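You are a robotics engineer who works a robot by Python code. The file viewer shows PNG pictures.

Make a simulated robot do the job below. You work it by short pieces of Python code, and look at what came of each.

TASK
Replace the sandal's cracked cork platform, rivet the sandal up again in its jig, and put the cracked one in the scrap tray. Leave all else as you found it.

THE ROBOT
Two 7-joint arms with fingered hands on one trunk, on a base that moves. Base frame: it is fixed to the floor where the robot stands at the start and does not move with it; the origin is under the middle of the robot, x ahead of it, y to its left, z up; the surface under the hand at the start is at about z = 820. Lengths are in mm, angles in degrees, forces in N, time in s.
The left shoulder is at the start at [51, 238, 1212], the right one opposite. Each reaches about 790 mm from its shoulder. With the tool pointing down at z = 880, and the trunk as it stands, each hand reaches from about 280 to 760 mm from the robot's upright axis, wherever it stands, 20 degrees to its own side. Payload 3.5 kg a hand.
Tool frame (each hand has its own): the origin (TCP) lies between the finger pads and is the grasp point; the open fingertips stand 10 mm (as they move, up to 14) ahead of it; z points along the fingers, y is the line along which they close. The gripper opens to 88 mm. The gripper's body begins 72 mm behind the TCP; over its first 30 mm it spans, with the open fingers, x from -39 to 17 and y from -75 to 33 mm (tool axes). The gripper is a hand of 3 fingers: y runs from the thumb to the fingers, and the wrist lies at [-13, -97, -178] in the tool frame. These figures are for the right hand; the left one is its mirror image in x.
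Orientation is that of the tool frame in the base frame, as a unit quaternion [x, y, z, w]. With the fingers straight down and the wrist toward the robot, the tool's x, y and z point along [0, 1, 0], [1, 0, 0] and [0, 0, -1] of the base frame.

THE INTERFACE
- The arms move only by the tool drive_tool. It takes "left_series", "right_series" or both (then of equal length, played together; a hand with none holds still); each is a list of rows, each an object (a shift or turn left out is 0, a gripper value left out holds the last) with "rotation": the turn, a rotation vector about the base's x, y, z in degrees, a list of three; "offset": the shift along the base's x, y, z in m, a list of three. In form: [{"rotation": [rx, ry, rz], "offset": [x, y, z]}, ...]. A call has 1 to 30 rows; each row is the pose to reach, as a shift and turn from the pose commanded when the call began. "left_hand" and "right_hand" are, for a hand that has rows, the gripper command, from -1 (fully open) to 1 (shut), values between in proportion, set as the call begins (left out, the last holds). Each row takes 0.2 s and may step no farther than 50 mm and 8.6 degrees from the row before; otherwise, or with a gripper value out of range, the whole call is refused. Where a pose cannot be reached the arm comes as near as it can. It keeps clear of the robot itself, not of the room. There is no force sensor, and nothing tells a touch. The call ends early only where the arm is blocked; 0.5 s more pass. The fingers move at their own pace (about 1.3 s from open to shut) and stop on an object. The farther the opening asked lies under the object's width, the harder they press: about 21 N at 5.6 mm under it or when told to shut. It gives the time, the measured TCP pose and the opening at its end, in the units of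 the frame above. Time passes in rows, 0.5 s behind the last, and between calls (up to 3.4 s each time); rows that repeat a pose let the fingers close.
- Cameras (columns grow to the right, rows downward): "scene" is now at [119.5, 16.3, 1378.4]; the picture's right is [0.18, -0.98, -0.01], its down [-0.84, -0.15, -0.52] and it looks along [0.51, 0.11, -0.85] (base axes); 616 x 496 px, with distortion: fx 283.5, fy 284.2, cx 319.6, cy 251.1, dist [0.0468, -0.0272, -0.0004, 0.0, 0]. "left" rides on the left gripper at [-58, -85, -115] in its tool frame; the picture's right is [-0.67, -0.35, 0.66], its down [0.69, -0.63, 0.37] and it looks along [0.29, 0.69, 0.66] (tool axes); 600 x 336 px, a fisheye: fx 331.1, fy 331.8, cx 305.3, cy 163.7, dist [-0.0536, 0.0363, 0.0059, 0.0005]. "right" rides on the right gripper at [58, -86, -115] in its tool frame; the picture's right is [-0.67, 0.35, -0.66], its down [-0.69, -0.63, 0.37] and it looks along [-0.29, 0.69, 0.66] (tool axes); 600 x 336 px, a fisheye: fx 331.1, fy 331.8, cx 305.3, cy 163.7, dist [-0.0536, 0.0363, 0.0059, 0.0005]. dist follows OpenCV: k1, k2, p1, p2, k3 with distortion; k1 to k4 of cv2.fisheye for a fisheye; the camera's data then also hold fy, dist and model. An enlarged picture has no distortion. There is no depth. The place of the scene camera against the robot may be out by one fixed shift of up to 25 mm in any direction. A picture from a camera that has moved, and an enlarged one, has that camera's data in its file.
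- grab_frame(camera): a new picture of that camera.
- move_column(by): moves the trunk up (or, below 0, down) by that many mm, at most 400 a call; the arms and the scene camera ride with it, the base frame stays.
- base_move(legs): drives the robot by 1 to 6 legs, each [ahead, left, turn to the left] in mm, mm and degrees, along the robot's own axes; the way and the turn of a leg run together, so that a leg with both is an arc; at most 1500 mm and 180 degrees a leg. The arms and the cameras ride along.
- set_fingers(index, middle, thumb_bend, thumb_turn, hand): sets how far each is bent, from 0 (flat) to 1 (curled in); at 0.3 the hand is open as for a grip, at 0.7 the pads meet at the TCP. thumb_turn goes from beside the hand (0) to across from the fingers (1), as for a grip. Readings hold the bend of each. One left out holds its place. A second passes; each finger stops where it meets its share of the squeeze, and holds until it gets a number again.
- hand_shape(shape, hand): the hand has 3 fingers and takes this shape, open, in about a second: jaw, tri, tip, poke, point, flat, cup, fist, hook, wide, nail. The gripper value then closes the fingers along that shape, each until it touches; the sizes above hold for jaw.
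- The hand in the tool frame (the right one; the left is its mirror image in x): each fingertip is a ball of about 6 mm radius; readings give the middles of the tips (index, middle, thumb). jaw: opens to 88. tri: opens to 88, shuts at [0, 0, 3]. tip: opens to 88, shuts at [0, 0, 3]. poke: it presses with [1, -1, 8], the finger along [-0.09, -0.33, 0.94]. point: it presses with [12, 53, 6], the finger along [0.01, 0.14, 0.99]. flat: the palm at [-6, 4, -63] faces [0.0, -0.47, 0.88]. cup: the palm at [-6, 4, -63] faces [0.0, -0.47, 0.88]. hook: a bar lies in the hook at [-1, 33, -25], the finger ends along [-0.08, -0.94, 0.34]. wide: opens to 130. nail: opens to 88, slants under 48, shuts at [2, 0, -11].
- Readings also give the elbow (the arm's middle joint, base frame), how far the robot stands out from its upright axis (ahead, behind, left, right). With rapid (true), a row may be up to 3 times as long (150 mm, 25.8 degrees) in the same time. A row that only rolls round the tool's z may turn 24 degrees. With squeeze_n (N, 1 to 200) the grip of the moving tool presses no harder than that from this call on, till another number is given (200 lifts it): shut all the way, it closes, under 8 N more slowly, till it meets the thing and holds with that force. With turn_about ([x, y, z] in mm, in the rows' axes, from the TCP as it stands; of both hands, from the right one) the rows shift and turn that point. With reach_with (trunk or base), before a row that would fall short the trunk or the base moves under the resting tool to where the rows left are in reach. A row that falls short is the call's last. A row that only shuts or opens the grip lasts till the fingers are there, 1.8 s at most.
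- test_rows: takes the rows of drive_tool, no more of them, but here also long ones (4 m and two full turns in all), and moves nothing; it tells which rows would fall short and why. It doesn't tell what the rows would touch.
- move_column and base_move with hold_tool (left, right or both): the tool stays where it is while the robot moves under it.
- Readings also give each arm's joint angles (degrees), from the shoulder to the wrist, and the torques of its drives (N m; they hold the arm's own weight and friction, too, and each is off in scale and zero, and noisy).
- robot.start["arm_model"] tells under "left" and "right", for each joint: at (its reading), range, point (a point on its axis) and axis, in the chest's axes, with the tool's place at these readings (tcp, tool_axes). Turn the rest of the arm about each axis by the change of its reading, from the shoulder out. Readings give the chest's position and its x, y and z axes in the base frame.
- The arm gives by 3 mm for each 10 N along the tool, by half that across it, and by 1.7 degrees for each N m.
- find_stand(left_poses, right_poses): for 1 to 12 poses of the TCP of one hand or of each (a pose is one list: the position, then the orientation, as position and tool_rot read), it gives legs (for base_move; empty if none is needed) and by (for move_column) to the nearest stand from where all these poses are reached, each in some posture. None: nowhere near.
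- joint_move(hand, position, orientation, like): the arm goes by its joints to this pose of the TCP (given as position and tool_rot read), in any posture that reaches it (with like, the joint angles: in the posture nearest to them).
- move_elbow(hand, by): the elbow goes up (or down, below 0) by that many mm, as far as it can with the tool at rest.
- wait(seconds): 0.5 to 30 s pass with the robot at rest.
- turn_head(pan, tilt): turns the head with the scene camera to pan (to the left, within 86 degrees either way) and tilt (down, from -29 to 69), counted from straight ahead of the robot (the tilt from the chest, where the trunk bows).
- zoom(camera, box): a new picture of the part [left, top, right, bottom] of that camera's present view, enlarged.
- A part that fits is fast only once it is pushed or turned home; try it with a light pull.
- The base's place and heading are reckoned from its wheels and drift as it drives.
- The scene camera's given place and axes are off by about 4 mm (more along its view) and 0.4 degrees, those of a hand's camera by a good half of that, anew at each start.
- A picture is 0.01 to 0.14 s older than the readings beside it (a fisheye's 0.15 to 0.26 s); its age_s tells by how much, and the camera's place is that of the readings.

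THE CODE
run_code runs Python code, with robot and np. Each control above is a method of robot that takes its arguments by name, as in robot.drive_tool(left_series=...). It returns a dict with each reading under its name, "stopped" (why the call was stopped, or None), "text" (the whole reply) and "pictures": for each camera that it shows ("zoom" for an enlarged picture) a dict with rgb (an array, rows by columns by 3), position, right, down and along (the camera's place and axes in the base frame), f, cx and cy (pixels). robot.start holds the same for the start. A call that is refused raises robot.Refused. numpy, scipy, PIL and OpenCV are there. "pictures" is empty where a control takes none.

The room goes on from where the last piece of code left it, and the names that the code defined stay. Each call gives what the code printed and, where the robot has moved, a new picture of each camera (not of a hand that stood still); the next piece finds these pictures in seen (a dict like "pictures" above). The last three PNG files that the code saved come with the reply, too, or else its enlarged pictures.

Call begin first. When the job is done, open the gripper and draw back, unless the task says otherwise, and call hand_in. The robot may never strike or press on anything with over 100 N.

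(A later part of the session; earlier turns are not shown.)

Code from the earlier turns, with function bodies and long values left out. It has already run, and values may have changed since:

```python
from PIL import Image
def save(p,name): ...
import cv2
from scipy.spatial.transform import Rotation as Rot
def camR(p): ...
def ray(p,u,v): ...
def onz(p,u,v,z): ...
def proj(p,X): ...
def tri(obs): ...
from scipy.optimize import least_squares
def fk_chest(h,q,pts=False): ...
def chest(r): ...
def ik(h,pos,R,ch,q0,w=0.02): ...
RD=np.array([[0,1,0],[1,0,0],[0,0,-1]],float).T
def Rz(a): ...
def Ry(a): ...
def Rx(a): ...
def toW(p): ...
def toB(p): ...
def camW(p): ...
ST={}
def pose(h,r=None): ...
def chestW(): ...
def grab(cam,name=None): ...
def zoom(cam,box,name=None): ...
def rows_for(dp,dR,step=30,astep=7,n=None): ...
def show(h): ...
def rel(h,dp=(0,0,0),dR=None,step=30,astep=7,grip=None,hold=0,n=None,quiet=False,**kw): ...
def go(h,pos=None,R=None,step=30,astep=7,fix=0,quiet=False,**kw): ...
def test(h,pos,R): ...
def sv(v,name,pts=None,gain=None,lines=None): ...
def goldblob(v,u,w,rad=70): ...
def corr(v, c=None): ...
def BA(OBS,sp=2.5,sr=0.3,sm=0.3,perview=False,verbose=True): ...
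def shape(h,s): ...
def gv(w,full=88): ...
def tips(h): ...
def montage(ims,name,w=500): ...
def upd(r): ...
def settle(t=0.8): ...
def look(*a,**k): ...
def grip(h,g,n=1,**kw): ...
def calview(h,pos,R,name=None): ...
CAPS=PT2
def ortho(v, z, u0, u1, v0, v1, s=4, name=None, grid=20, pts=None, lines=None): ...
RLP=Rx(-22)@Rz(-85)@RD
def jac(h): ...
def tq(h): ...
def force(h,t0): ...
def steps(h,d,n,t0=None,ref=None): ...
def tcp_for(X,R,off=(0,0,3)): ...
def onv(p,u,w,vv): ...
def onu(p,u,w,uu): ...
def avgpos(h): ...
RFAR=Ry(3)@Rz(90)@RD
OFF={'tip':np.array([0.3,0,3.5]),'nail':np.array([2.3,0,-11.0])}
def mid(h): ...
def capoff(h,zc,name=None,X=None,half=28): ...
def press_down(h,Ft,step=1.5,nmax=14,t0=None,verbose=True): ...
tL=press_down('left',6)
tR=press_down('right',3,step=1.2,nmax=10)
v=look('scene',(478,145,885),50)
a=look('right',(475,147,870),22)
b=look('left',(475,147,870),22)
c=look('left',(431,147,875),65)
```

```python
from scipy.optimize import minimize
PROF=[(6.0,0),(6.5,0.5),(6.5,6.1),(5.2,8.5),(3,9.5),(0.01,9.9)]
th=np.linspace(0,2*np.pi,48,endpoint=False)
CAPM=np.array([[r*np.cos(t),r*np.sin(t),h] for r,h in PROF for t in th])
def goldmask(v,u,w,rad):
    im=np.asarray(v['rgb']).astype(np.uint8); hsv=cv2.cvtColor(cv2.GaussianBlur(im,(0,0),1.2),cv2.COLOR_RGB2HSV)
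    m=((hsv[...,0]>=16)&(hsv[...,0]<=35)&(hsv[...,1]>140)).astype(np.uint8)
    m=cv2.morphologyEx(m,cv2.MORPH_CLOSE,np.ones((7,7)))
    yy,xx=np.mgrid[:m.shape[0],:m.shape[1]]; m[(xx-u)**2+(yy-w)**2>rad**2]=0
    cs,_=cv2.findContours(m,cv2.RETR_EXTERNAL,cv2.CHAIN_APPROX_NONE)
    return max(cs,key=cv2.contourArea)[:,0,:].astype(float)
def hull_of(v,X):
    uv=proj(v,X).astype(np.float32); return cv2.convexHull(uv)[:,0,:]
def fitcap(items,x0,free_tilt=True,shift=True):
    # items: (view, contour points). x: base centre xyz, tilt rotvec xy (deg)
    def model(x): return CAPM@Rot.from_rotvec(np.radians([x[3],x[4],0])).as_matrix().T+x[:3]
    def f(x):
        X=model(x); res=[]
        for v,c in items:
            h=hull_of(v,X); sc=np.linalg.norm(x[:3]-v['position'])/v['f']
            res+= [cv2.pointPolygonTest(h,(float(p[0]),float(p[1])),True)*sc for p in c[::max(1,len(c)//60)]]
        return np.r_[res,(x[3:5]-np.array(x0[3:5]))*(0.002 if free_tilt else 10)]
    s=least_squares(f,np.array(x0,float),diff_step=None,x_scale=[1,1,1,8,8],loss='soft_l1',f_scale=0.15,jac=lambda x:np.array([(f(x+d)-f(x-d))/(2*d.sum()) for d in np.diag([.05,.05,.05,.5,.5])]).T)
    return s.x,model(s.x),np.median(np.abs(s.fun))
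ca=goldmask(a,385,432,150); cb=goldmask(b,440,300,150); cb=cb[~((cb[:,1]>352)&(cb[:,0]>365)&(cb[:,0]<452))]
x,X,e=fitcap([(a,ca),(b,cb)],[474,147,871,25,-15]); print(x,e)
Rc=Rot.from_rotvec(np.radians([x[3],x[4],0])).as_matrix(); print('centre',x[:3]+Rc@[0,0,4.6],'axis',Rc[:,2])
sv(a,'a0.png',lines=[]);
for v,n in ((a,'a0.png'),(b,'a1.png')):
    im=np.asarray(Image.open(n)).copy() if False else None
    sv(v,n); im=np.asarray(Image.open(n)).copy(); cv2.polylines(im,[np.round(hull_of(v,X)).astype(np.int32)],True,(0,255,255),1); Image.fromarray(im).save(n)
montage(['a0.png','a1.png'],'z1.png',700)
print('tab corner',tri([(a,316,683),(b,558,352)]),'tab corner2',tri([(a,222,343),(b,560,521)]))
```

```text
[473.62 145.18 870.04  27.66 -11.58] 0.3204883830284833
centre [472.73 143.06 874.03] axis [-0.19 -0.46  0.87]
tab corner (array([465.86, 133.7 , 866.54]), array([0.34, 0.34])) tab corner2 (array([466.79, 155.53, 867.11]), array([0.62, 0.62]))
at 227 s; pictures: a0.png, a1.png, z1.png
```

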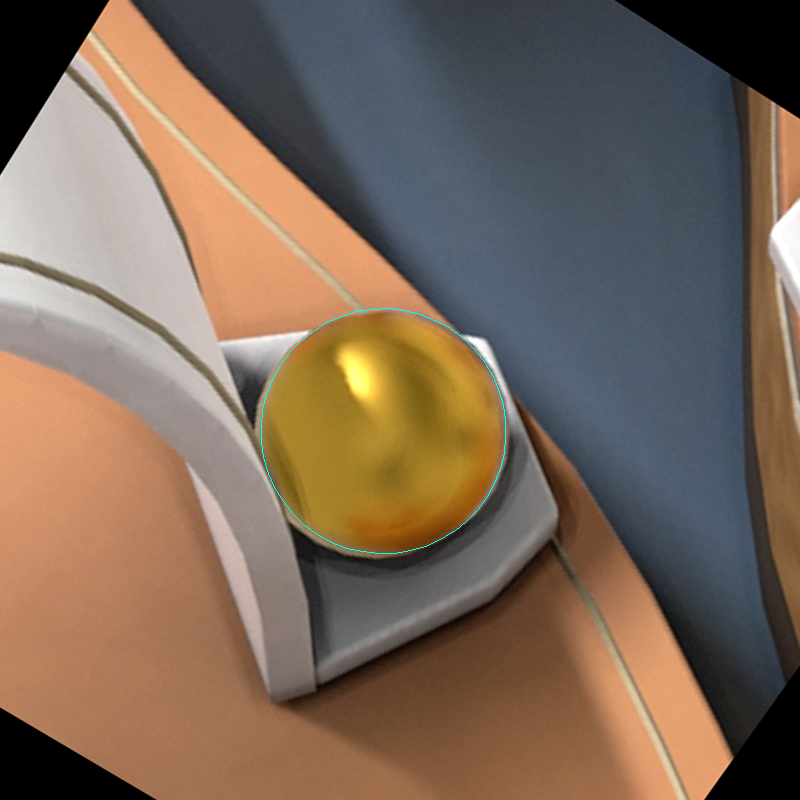

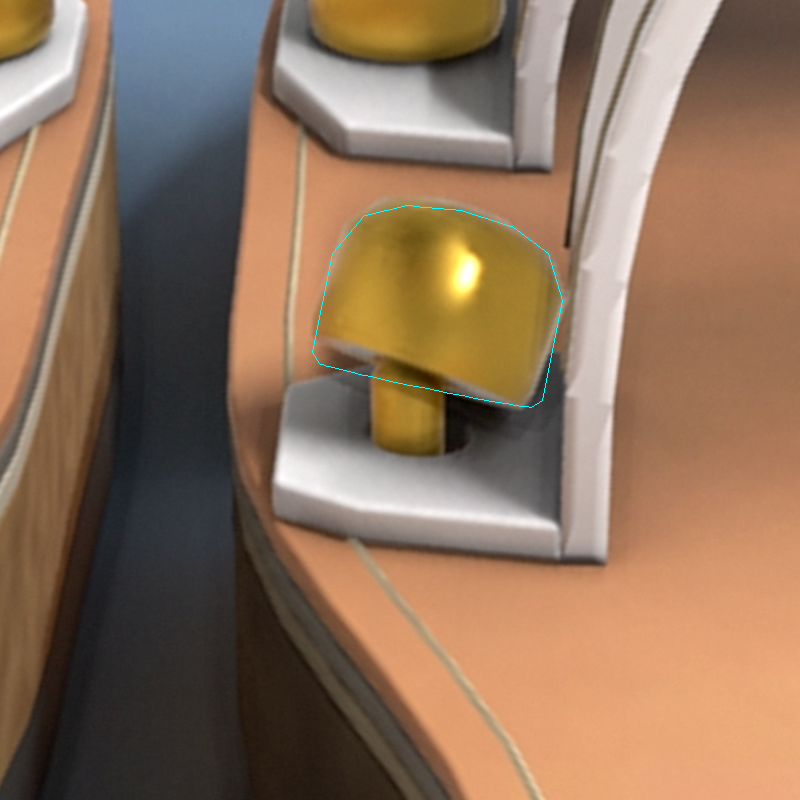

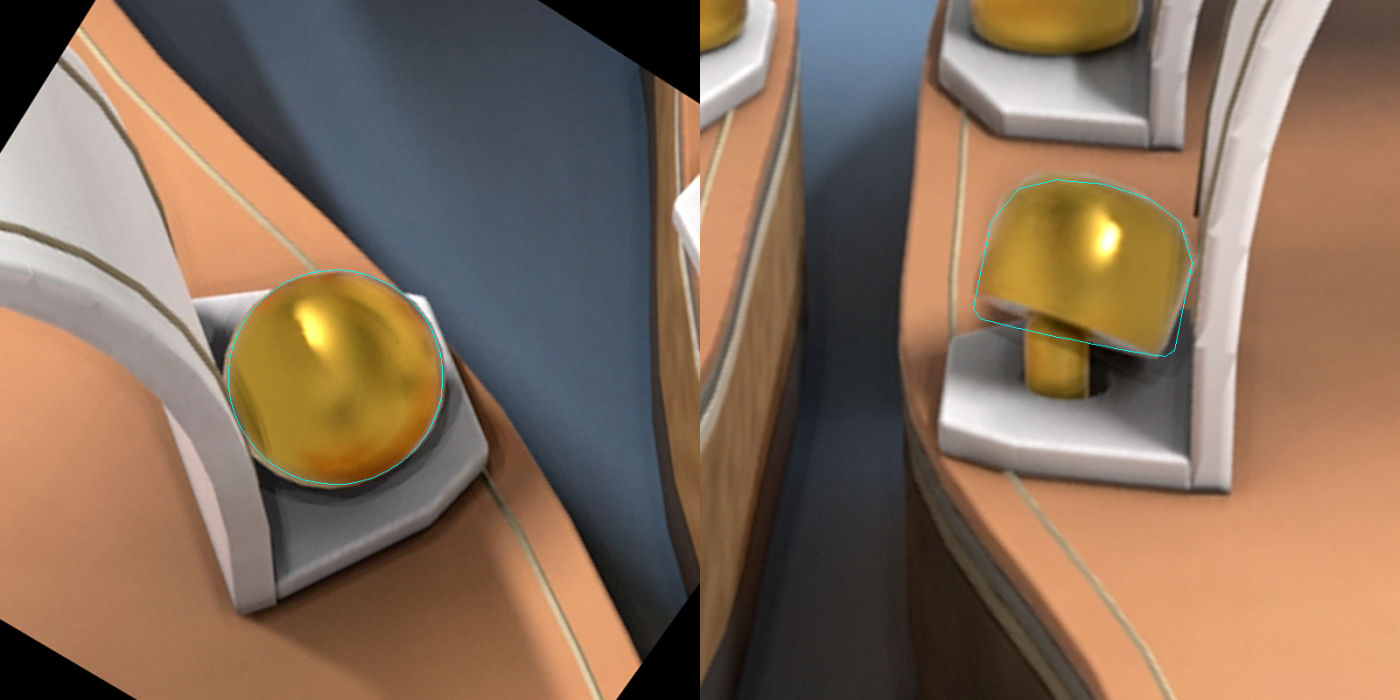

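```python
PROF=[(6.1,0),(6.5,0.4),(6.5,5.9),(5.3,7.9),(3,8.9),(0.01,9.2)]
CAPM=np.array([[r*np.cos(t),r*np.sin(t),h] for r,h in PROF for t in th])
grip('right',gv(22))
go('right',tcp_for((474,143.1,905),RFAR,OFF['nail']),RFAR,step=12)
go('right',tcp_for((474,143.1,887),RFAR,OFF['nail']),RFAR,step=8,fix=1)
capoff('right',874.3,'z1.png',half=25)
b=look('left',(475,147,877),25); sv(b,'z2.png',pts=tips('right'))
```

```text
grip 0.5 w 22.9 [0.71, 0.93, 0.5, 1.0] [[1.7, 16.7, -11.5], [-6.9, -3.0, -40.7], [2.5, -18.0, -10.9]] [490.3 131.  927.1]
right pos [474.7 142.6 892.7] rot [ 2.4  2.6 90.4] w 22.9 elbow [ 310. -177. 1069.] q [65.5, 3.2, -47.7, 57.5, 94.8, -78.9, -17.1] chestz 1206.1 stopped None
right pos [475.2 143.2 875.1] rot [ 2.3  2.  90. ] w 22.9 elbow [ 305. -170. 1060.] q [63.9, 2.3, -48.0, 55.8, 92.8, -76.2, -19.5] chestz 1206.1 stopped None
cap px [412.1 400.  184.2] dia 11.5 cap [474.06 142.75 874.3 ] cap-mid [  0.44  -0.42 -12.1 ]
at 232 s; pictures: scene, right, z1.png, z2.png
```

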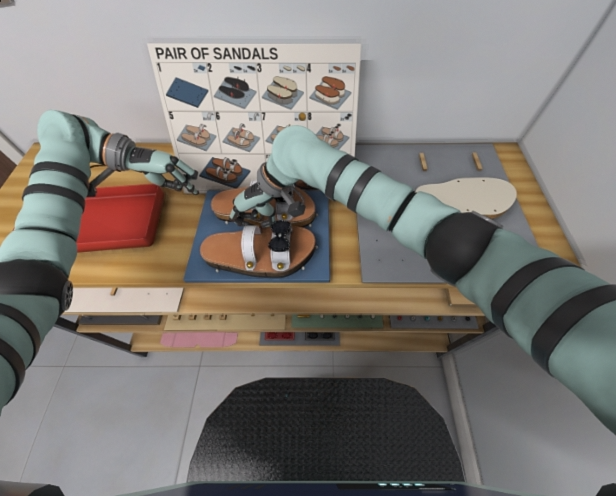

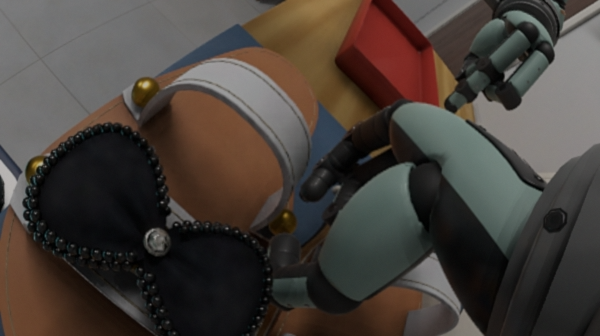

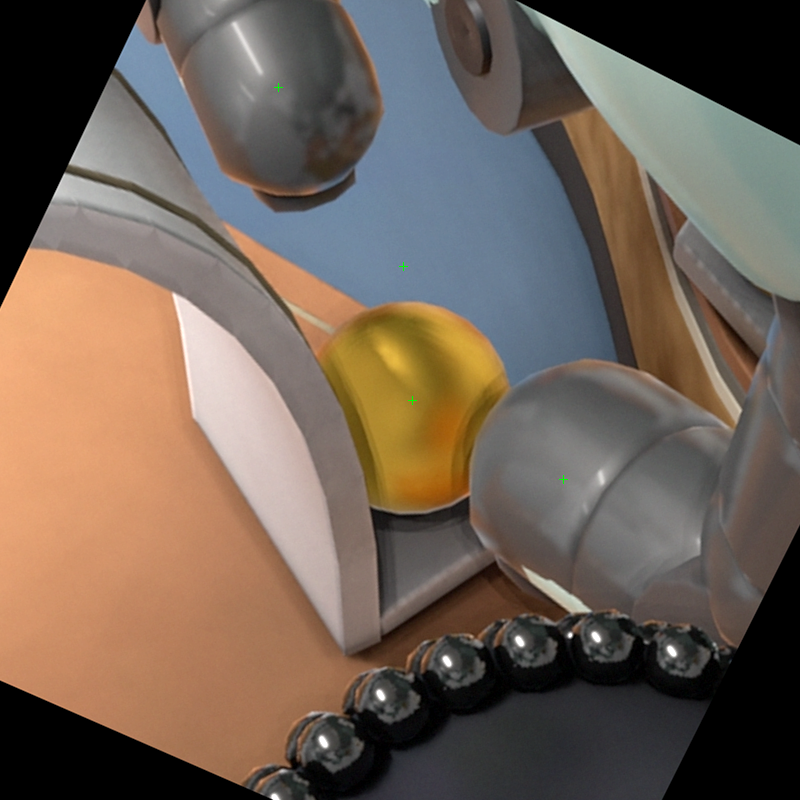

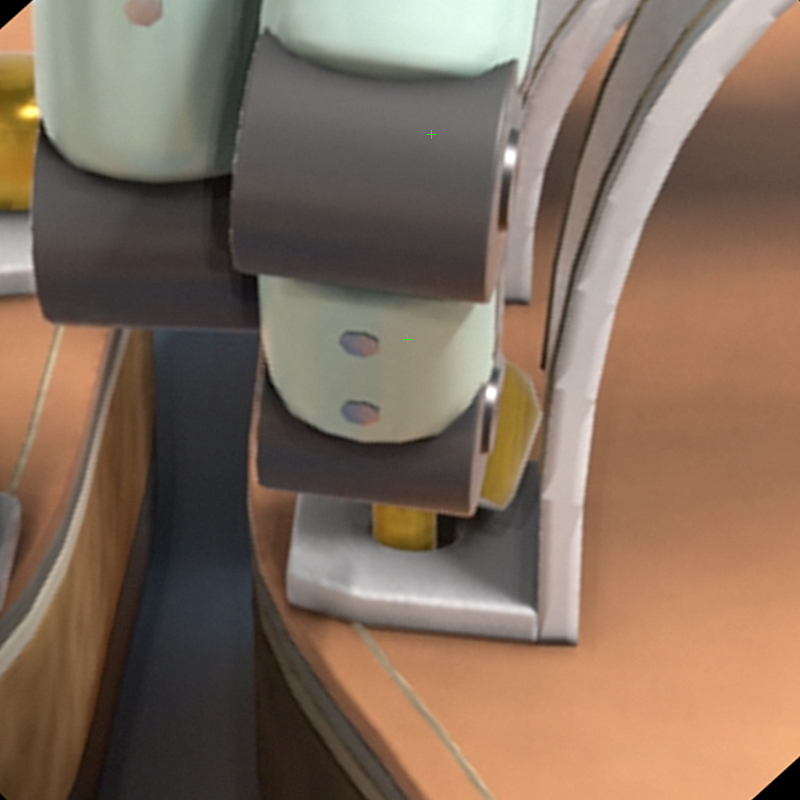

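```python
rel('right',(0,-0.5,-7),step=4,hold=1); tR=tq('right')
steps('right',(0,0,-1.5),3,t0=tR)
look('right',(474,143,874),20,'a0.png')
grip('right',1,squeeze_n=3); print('   F',force('right',tR).round(1))
look('right',(474,143,874),20,'a1.png'); look('left',(474,143,874),20,'a2.png')
montage(['a0.png','a1.png','a2.png'],'z1.png',600)
```

```text
right pos [474.5 143.3 867.3] rot [ 2.3  2.  90. ] w 22.9 elbow [ 307. -173. 1056.] q [63.3, 2.0, -48.2, 55.1, 92.3, -75.5, -20.6] chestz 1206.1 stopped None
0 pos [474.9 143.1 865.1] lag [ 0.4 -0.2 -0.7] F [-0.1 -0.3  0.4] w 22.9 tips [1.7, 16.7, -11.5] [2.5, -18.0, -10.9] dT [ 0.15 -0.45 -0.18  0.25 -0.06  0.   -0.01]
1 pos [473.1 144.6 865.1] lag [-1.4  1.3  0.8] F [-0.  -0.2 -0.3] w 22.9 tips [1.7, 16.7, -11.5] [2.5, -18.0, -10.9] dT [ 0.52 -0.9   0.21  0.    0.02  0.01 -0.06]
2 pos [474.2 143.7 863.7] lag [-0.3  0.4  0.9] F [-0.1 -0.6  0.7] w 22.9 tips [1.7, 16.7, -11.5] [2.5, -18.0, -10.9] dT [ 0.03 -0.55 -0.21  0.17 -0.03  0.03  0.  ]
grip 1 w 9.9 [0.74, 0.97, 0.5, 1.0] [[2.9, 9.8, -10.8], [-6.8, -2.3, -44.2], [2.6, -14.4, -12.0]] [474.2 143.8 863.7]
   F [-0.2 -0.5  0.4]
at 238 s; pictures: scene, right, a1.png, a2.png, z1.png
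```

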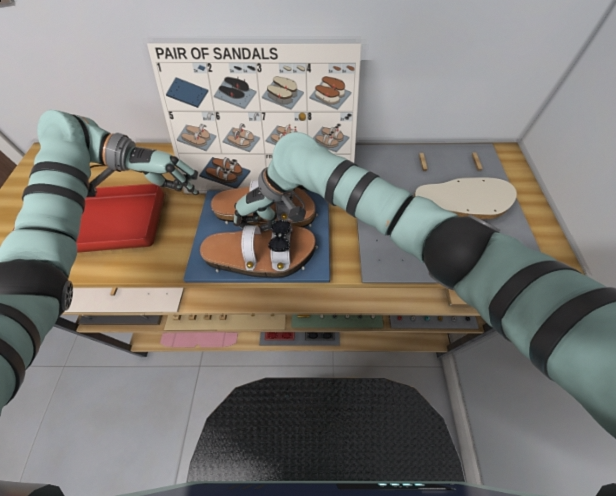

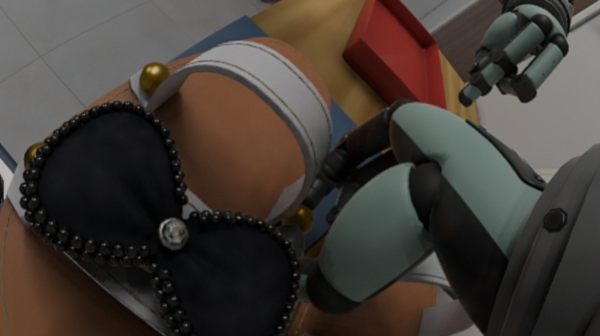

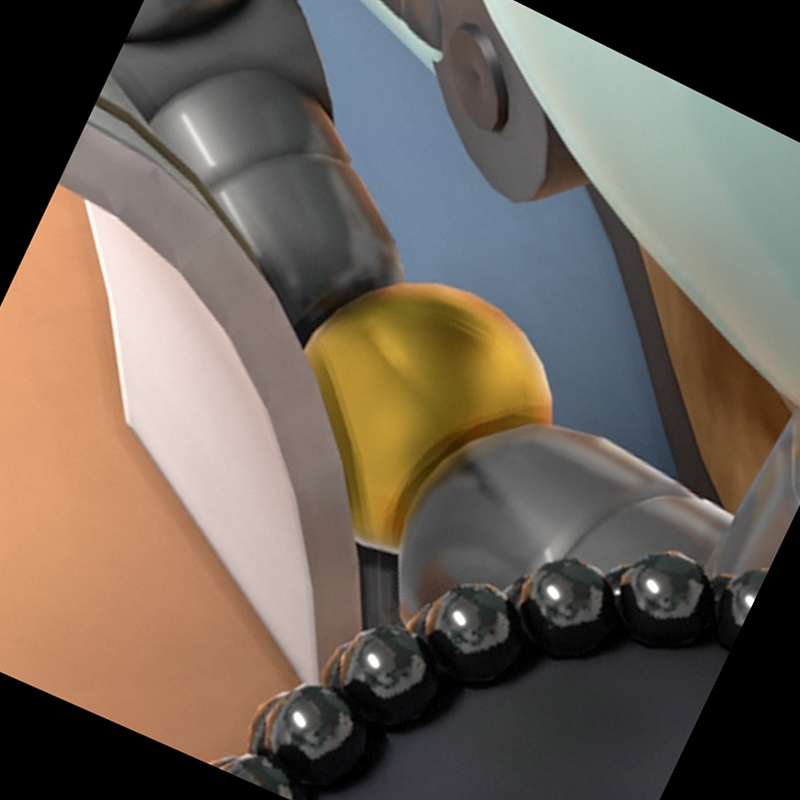

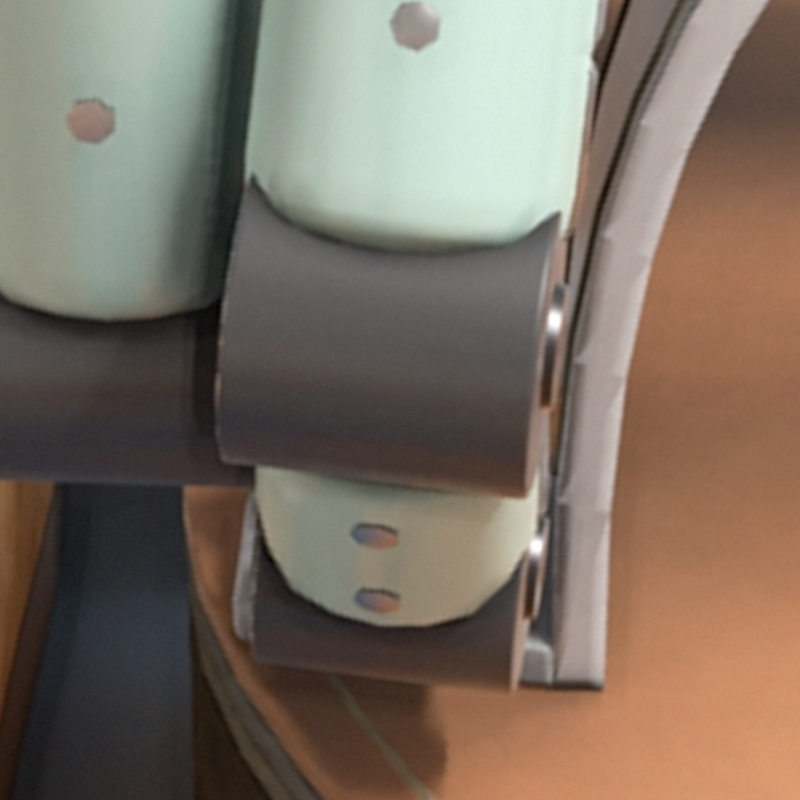

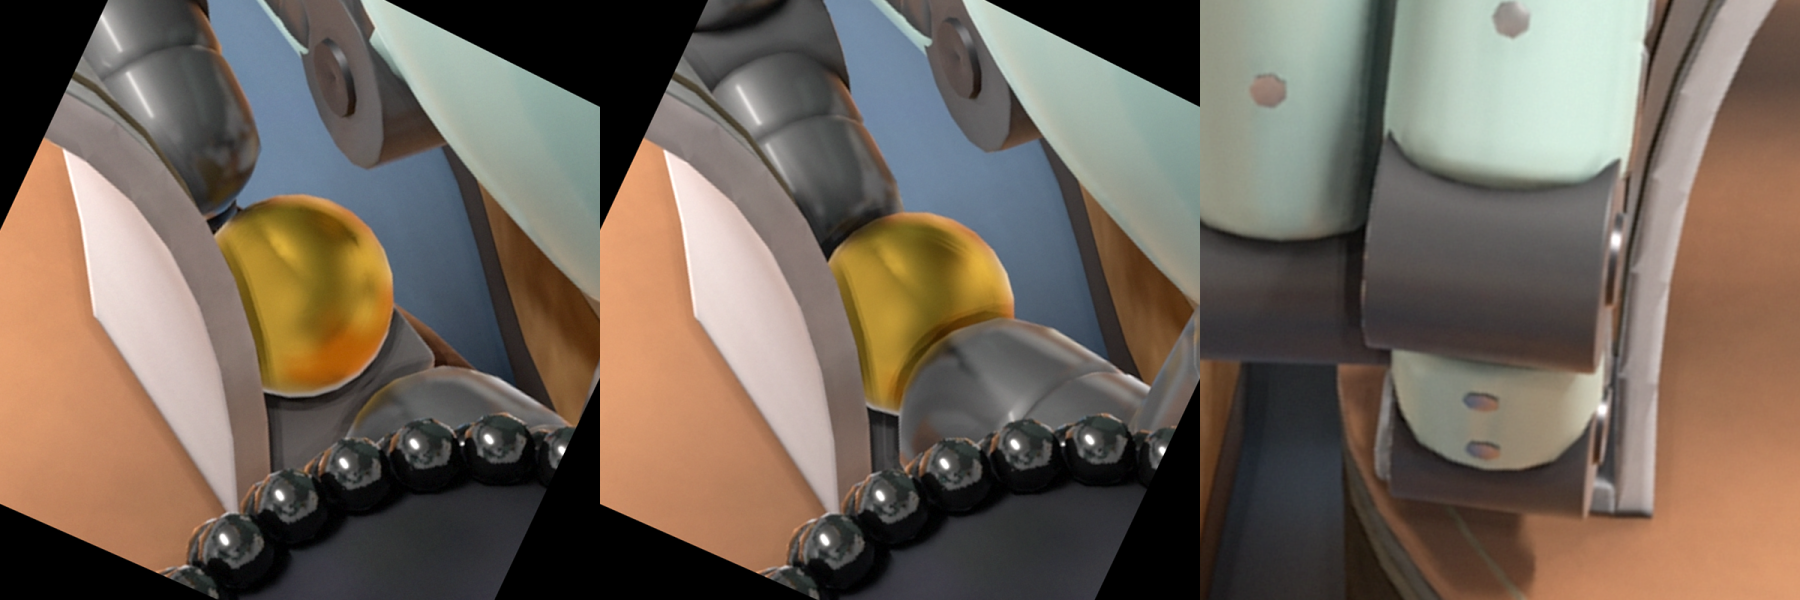

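```python
rel('right',(1.5,0,14),step=5); print(ST['right_gripper_width'],ST['right_fingertips'])
m=mid('right')
look('right',m,20,'a0.png'); look('left',m-[0,0,5],24,'a1.png'); print(ST['right_gripper_width'],ST['right_fingertips'])
montage(['a0.png','a1.png'],'z1.png',700)
```

```text
right pos [475.7 143.4 879.1] rot [ 2.5  1.8 90. ] w 9.9 elbow [ 306. -175. 1062.] q [64.0, 2.5, -47.8, 56.4, 92.9, -76.7, -19.0] chestz 1206.1 stopped None
9.9 [[2.7, 8.6, -10.9], [-6.8, -2.3, -44.2], [2.6, -14.4, -12.0]]
9.9 [[2.7, 8.6, -10.9], [-6.8, -2.3, -44.2], [2.6, -14.4, -12.0]]
at 240 s; pictures: scene, right, a0.png, a1.png, z1.png
```

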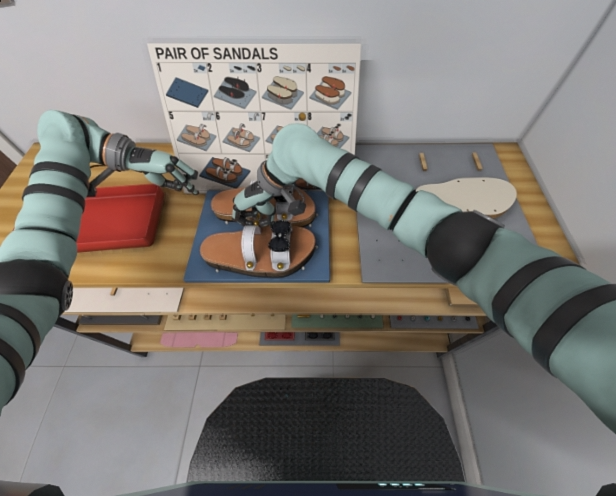

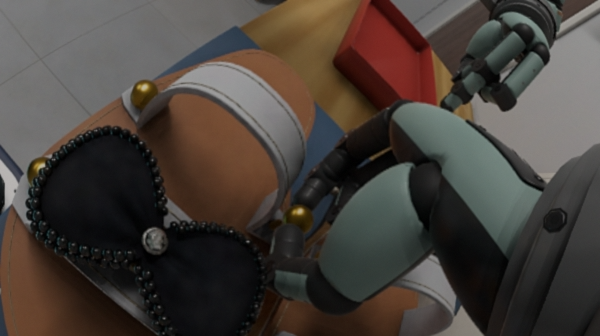

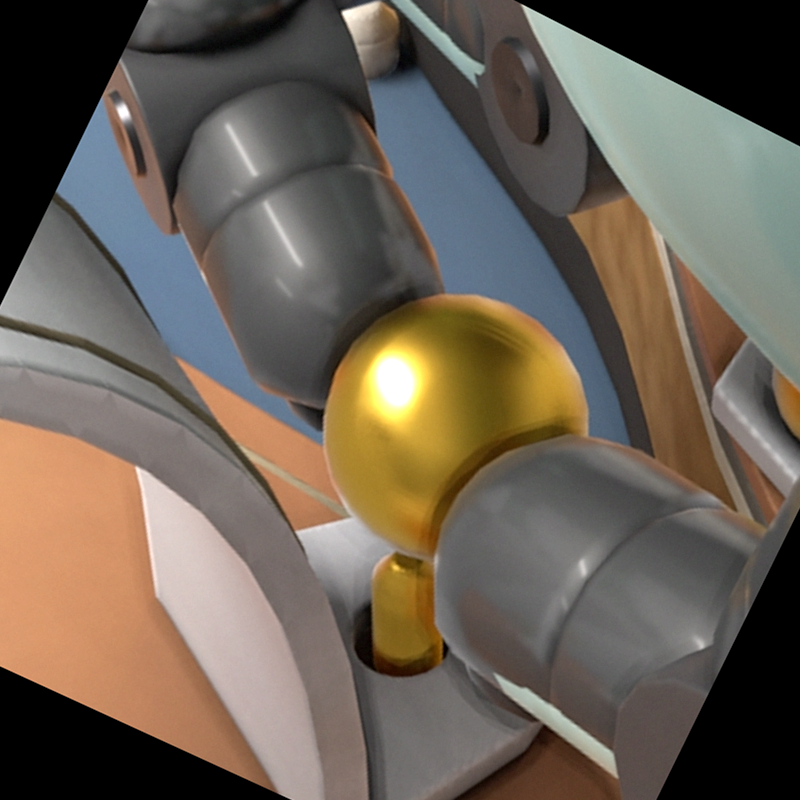

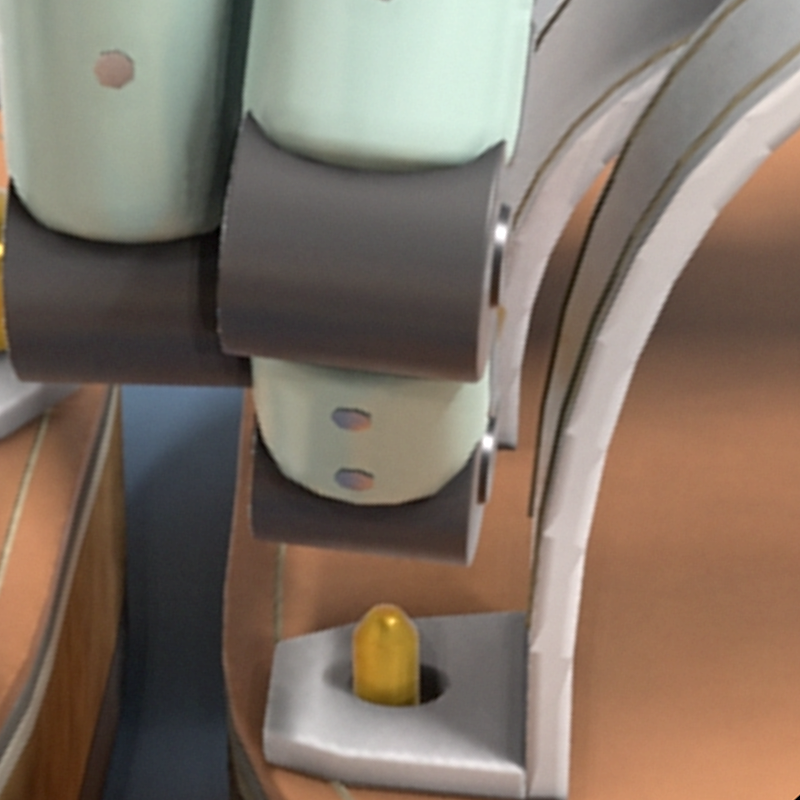

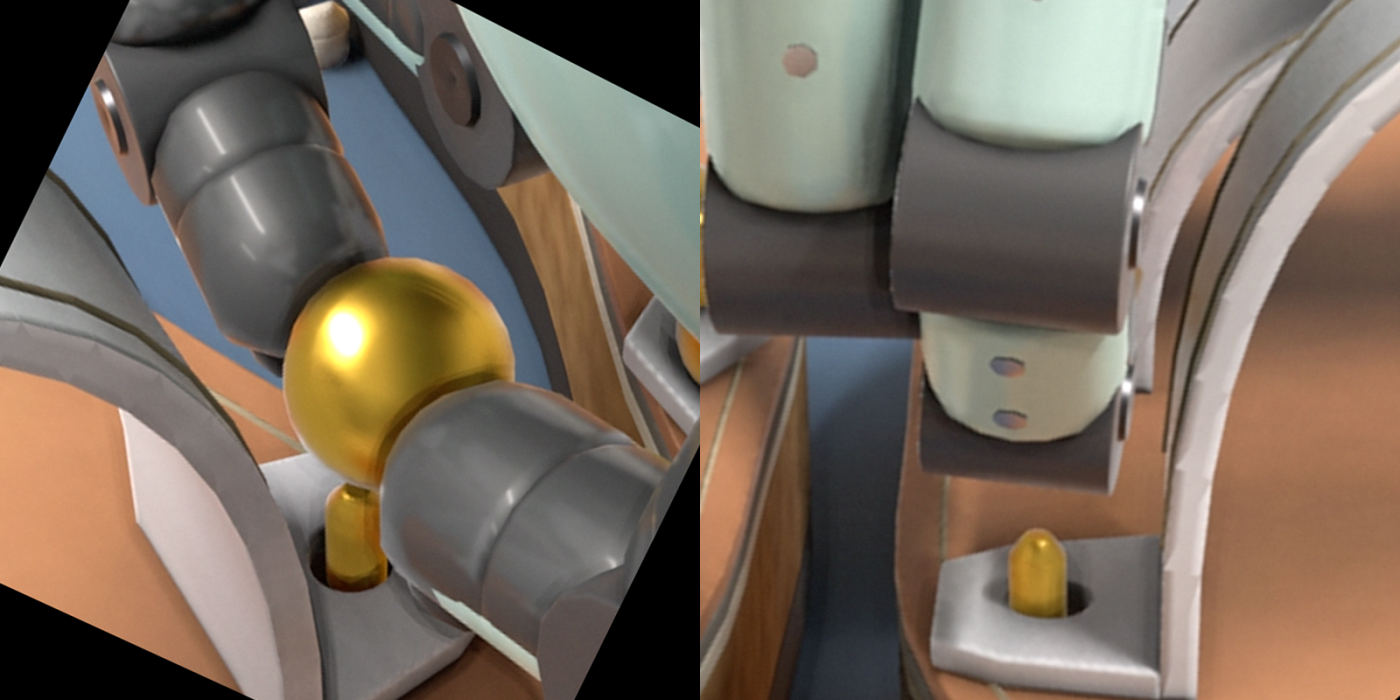

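```python
rel('right',(2,0,58),step=20,quiet=True)
go('right',(505,-140,935),RFAR,step=35); print(ST['right_gripper_width'])
go('right',(505,-140,835),RFAR,step=25); print(ST['right_gripper_width'])
rel('right',(0,0,-5),hold=1,quiet=True)
tR=press_down('right',1.2,step=1.5,nmax=8)
m=mid('right'); look('right',m,25,'z1.png')
```

```text
right pos [ 503.9 -142.7  931.3] rot [ 2.4  2.4 89.7] w 9.8 elbow [ 275. -382. 1076.] q [51.7, 40.8, -35.6, 81.4, 119.4, -96.6, -24.1] chestz 1207.2 stopped None
9.8
right pos [ 503.8 -140.1  834.4] rot [ 2.5  2.6 89.9] w 9.8 elbow [ 262. -355. 1034.] q [46.0, 33.1, -36.1, 70.1, 110.5, -89.9, -37.9] chestz 1207.2 stopped None
9.8
  right 0 [ 503.  -137.8  829.6] [ 0.3  0.1 -0.1]
  right 1 [ 504.4 -138.1  827.8] [ 0.3 -0.1 -0.1]
  right 2 [ 503.6 -138.4  827.2] [ 0.4  0.1 -0.4]
  right 3 [ 502.9 -140.2  825.2] [-0.  -0.1  0.3]
  right 4 [ 504.  -139.5  824.2] [ 0.3 -0.2  0.3]
  right 5 [ 503.6 -139.5  823.4] [0.1 0.4 1.1]
  right 6 [ 503.6 -139.6  823.3] [0.1 0.2 3.2]
at 250 s; pictures: scene, right, z1.png
```

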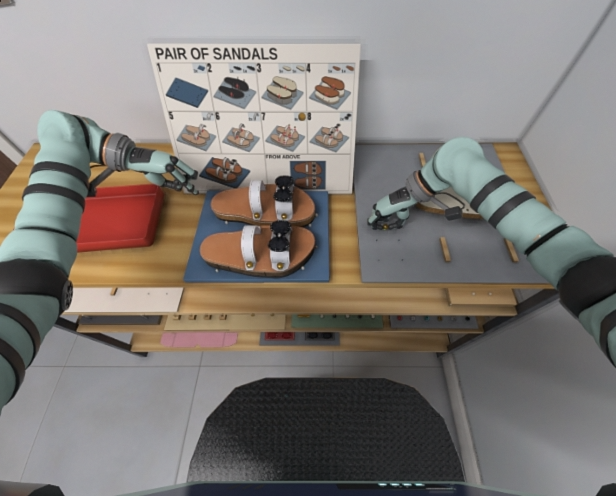

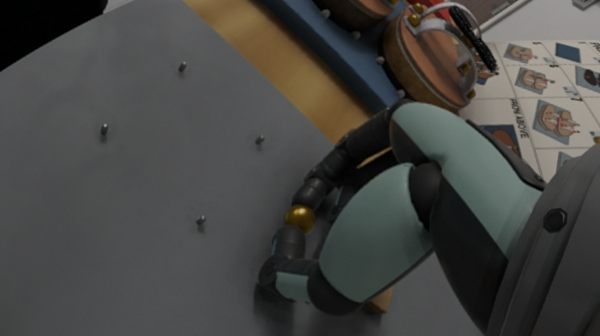

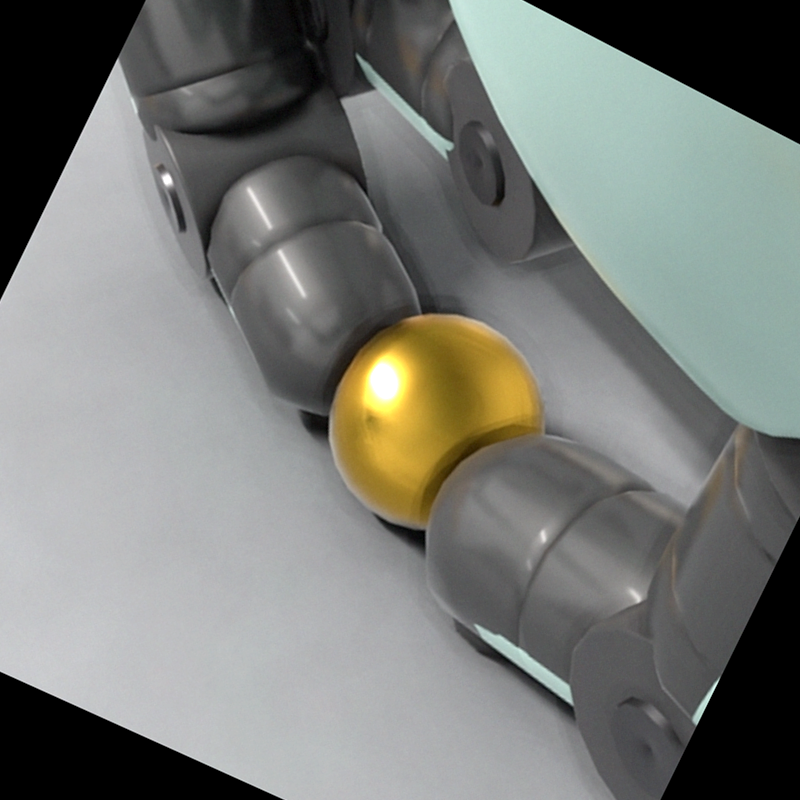

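```python
rel('right',(0,0,2),hold=1,quiet=True)
grip('right',gv(19))
look('right',mid('right'),25,'a0.png')
rel('right',(0,0,30),step=8)
v=look('right',(502,-143,831),25,'a1.png')
montage(['a0.png','a1.png'],'z1.png',700)
g=goldblob(v,400,400,300); PARK={'RF':onz(v,g[0],g[1],831)}; print(PARK)
```

```text
grip 0.568 w 18.5 [0.72, 0.97, 0.5, 1.0] [[2.7, 12.4, -10.4], [-6.8, -2.3, -44.2], [1.4, -18.1, -10.1]] [ 503.7 -139.3  823.7]
right pos [ 503.8 -139.2  854.5] rot [ 2.5  2.6 89.7] w 18.7 elbow [ 265. -359. 1037.] q [46.4, 34.0, -34.8, 72.9, 111.2, -92.4, -34.4] chestz 1206.8 stopped None
{'RF': array([ 503.92, -139.42,  831.  ])}
at 255 s; pictures: scene, right, a0.png, a1.png, z1.png
```

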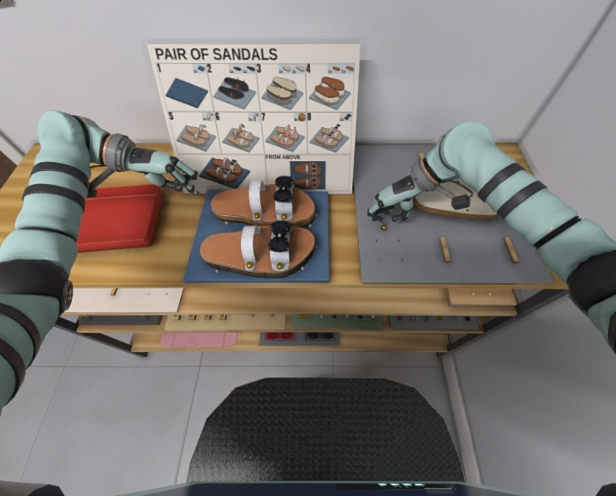

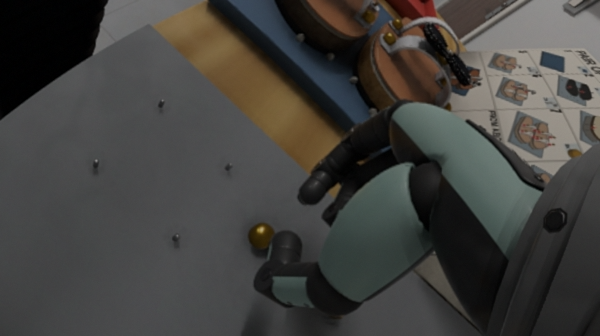

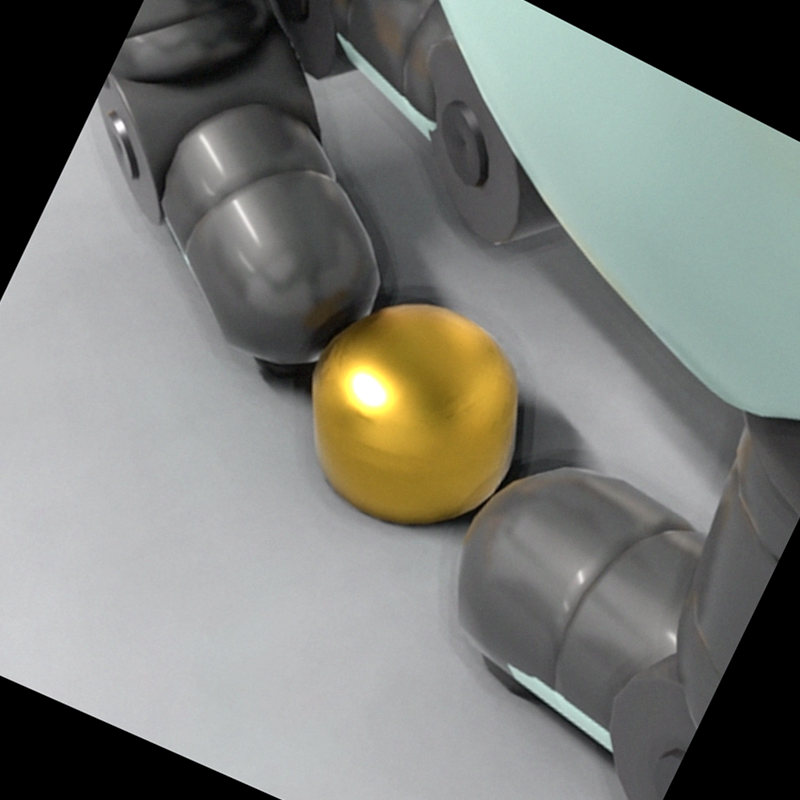

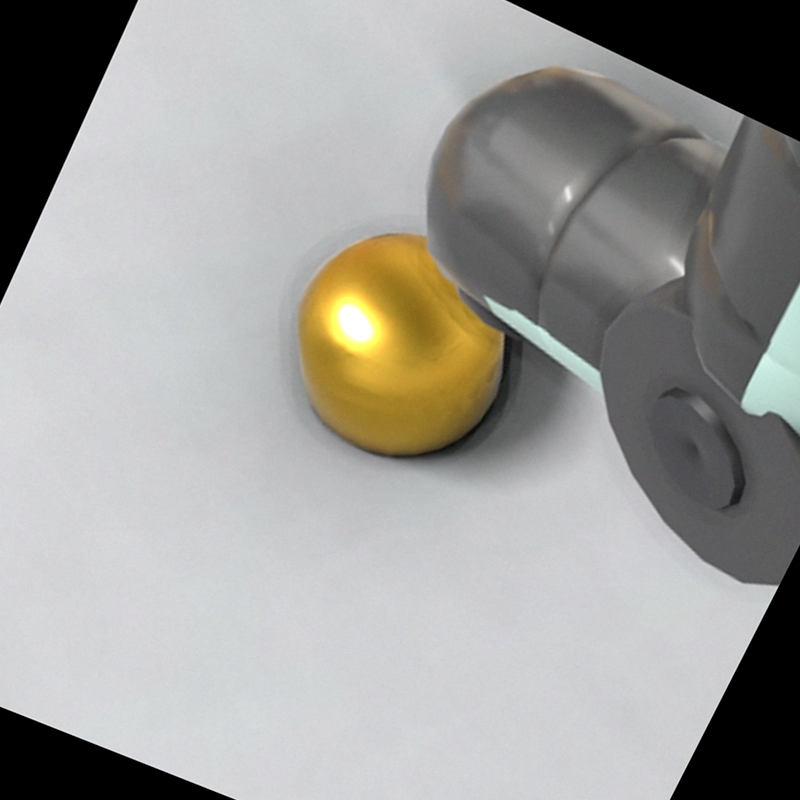

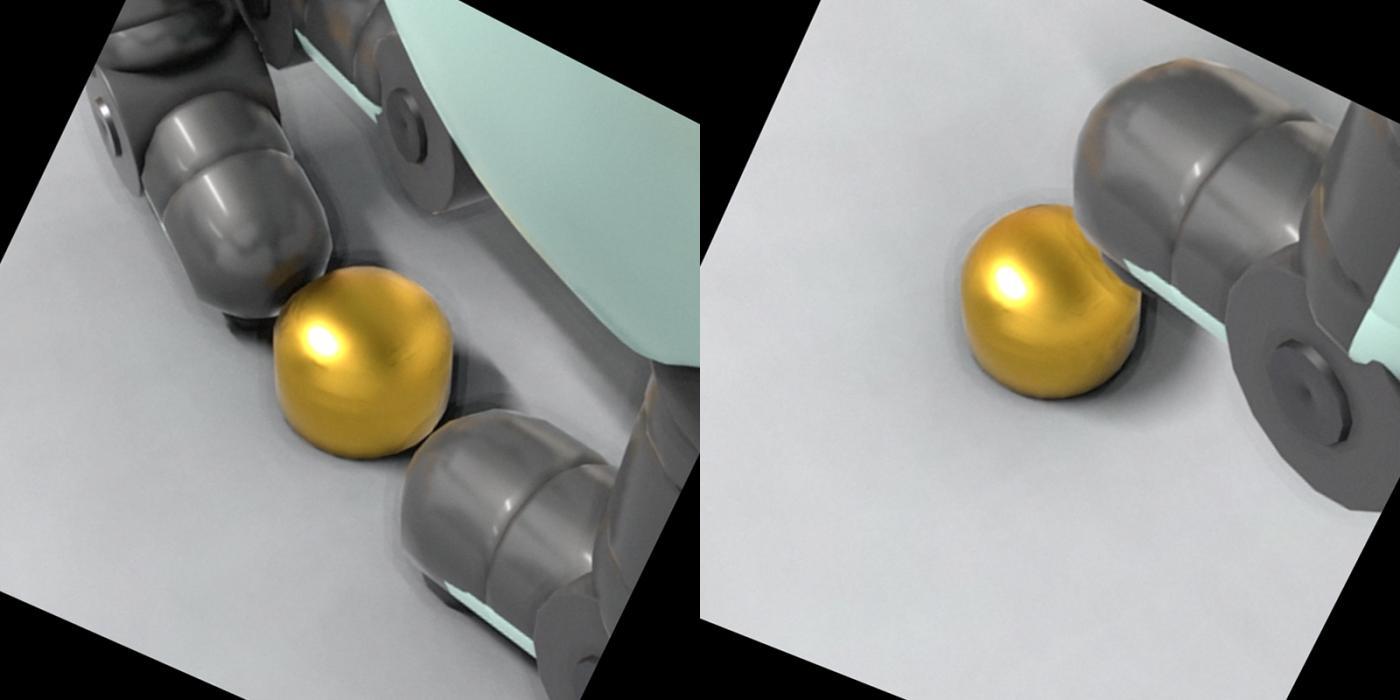

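```python
print(onv(c,400,168,156.5),onv(c,400,185,156.5),onv(c,203,494,156.5),onv(c,623,465,156.5))
rel('right',(0,0,100),quiet=True)
go('right',(431,60,965),Rz(90)@RD,step=35)
shape('right','jaw'); grip('right',gv(34),squeeze_n=8)
go('left',(470,250,935),RLP,quiet=True)
go('left',(422,218,885),RLP,quiet=True); go('left',(422,218,879),RLP,step=6); rel('left',(0,0,-2),hold=1,quiet=True)
tL=press_down('left',6)
go('right',(432,146,945),Rz(90)@RD)
go('right',(432,146,925),Rz(90)@RD,fix=1)
a=look('right',(431,146,905),45); sv(a,'z1.png',pts=tips('right'))
b=look('left',(420,147,890),60); sv(b,'z2.png',pts=tips('right'))
v=look('scene',(438,145,900),60); sv(v,'z3.png')
```

```text
[432.22 156.5  917.05] [432.23 156.5  914.45] [463.76 156.5  865.43] [395.69 156.5  865.02]
right pos [431.8  60.4 963.8] rot [ 0.2  0.1 90.2] w 18.7 elbow [ 317. -281. 1070.] q [60.5, 23.0, -47.3, 94.2, 99.1, -88.0, 3.5] chestz 1207.1 stopped None
jaw 79.7 [0.33, 0.36, 0.33, 0.97] [[3.4, 44.7, 4.2], [-9.5, 42.7, 3.8], [1.8, -47.3, 1.5]]
grip 0.227 w 32.9 [0.55, 0.55, 0.55, 1.0] [[4.6, 21.8, 3.5], [-9.3, 22.0, 3.3], [-0.3, -23.4, 3.8]] [431.8  60.7 963.8]
left pos [422.4 218.1 880.3] rot [-17.9 -16.3 -83.8] w 0.0 elbow [146. 369. 950.] q [19.0, 25.7, 5.6, 91.4, 123.1, -116.7, -31.7] chestz 1207.6 stopped None
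  left 0 [424.2 218.8 874. ] [ 0.  -0.1 -0.2]
  left 1 [423.  217.8 874.3] [ 0.2  0.  -0.2]
  left 2 [424.5 219.1 872.4] [ 0.1 -0.7 -0.6]
  left 3 [423.2 219.2 871.3] [ 1.3 -1.2  0.6]
  left 4 [423.2 218.9 871.2] [ 0.2 -0.1  3.9]
  left 5 [423.2 218.9 871. ] [ 2.7 -0.9  7.8]
right pos [431.3 146.8 945. ] rot [-0.2  0.1 90. ] w 33.3 elbow [ 316. -205. 1068.] q [64.8, 8.6, -50.3, 78.9, 91.1, -83.4, 1.6] chestz 1206.4 stopped None
right pos [432.7 146.3 924.3] rot [-0.1  0.1 89.9] w 33.3 elbow [ 306. -203. 1058.] q [62.9, 7.8, -50.9, 76.9, 89.2, -81.2, -1.3] chestz 1206.4 stopped None
at 272 s; pictures: scene, right, left, z1.png, z2.png, z3.png
```

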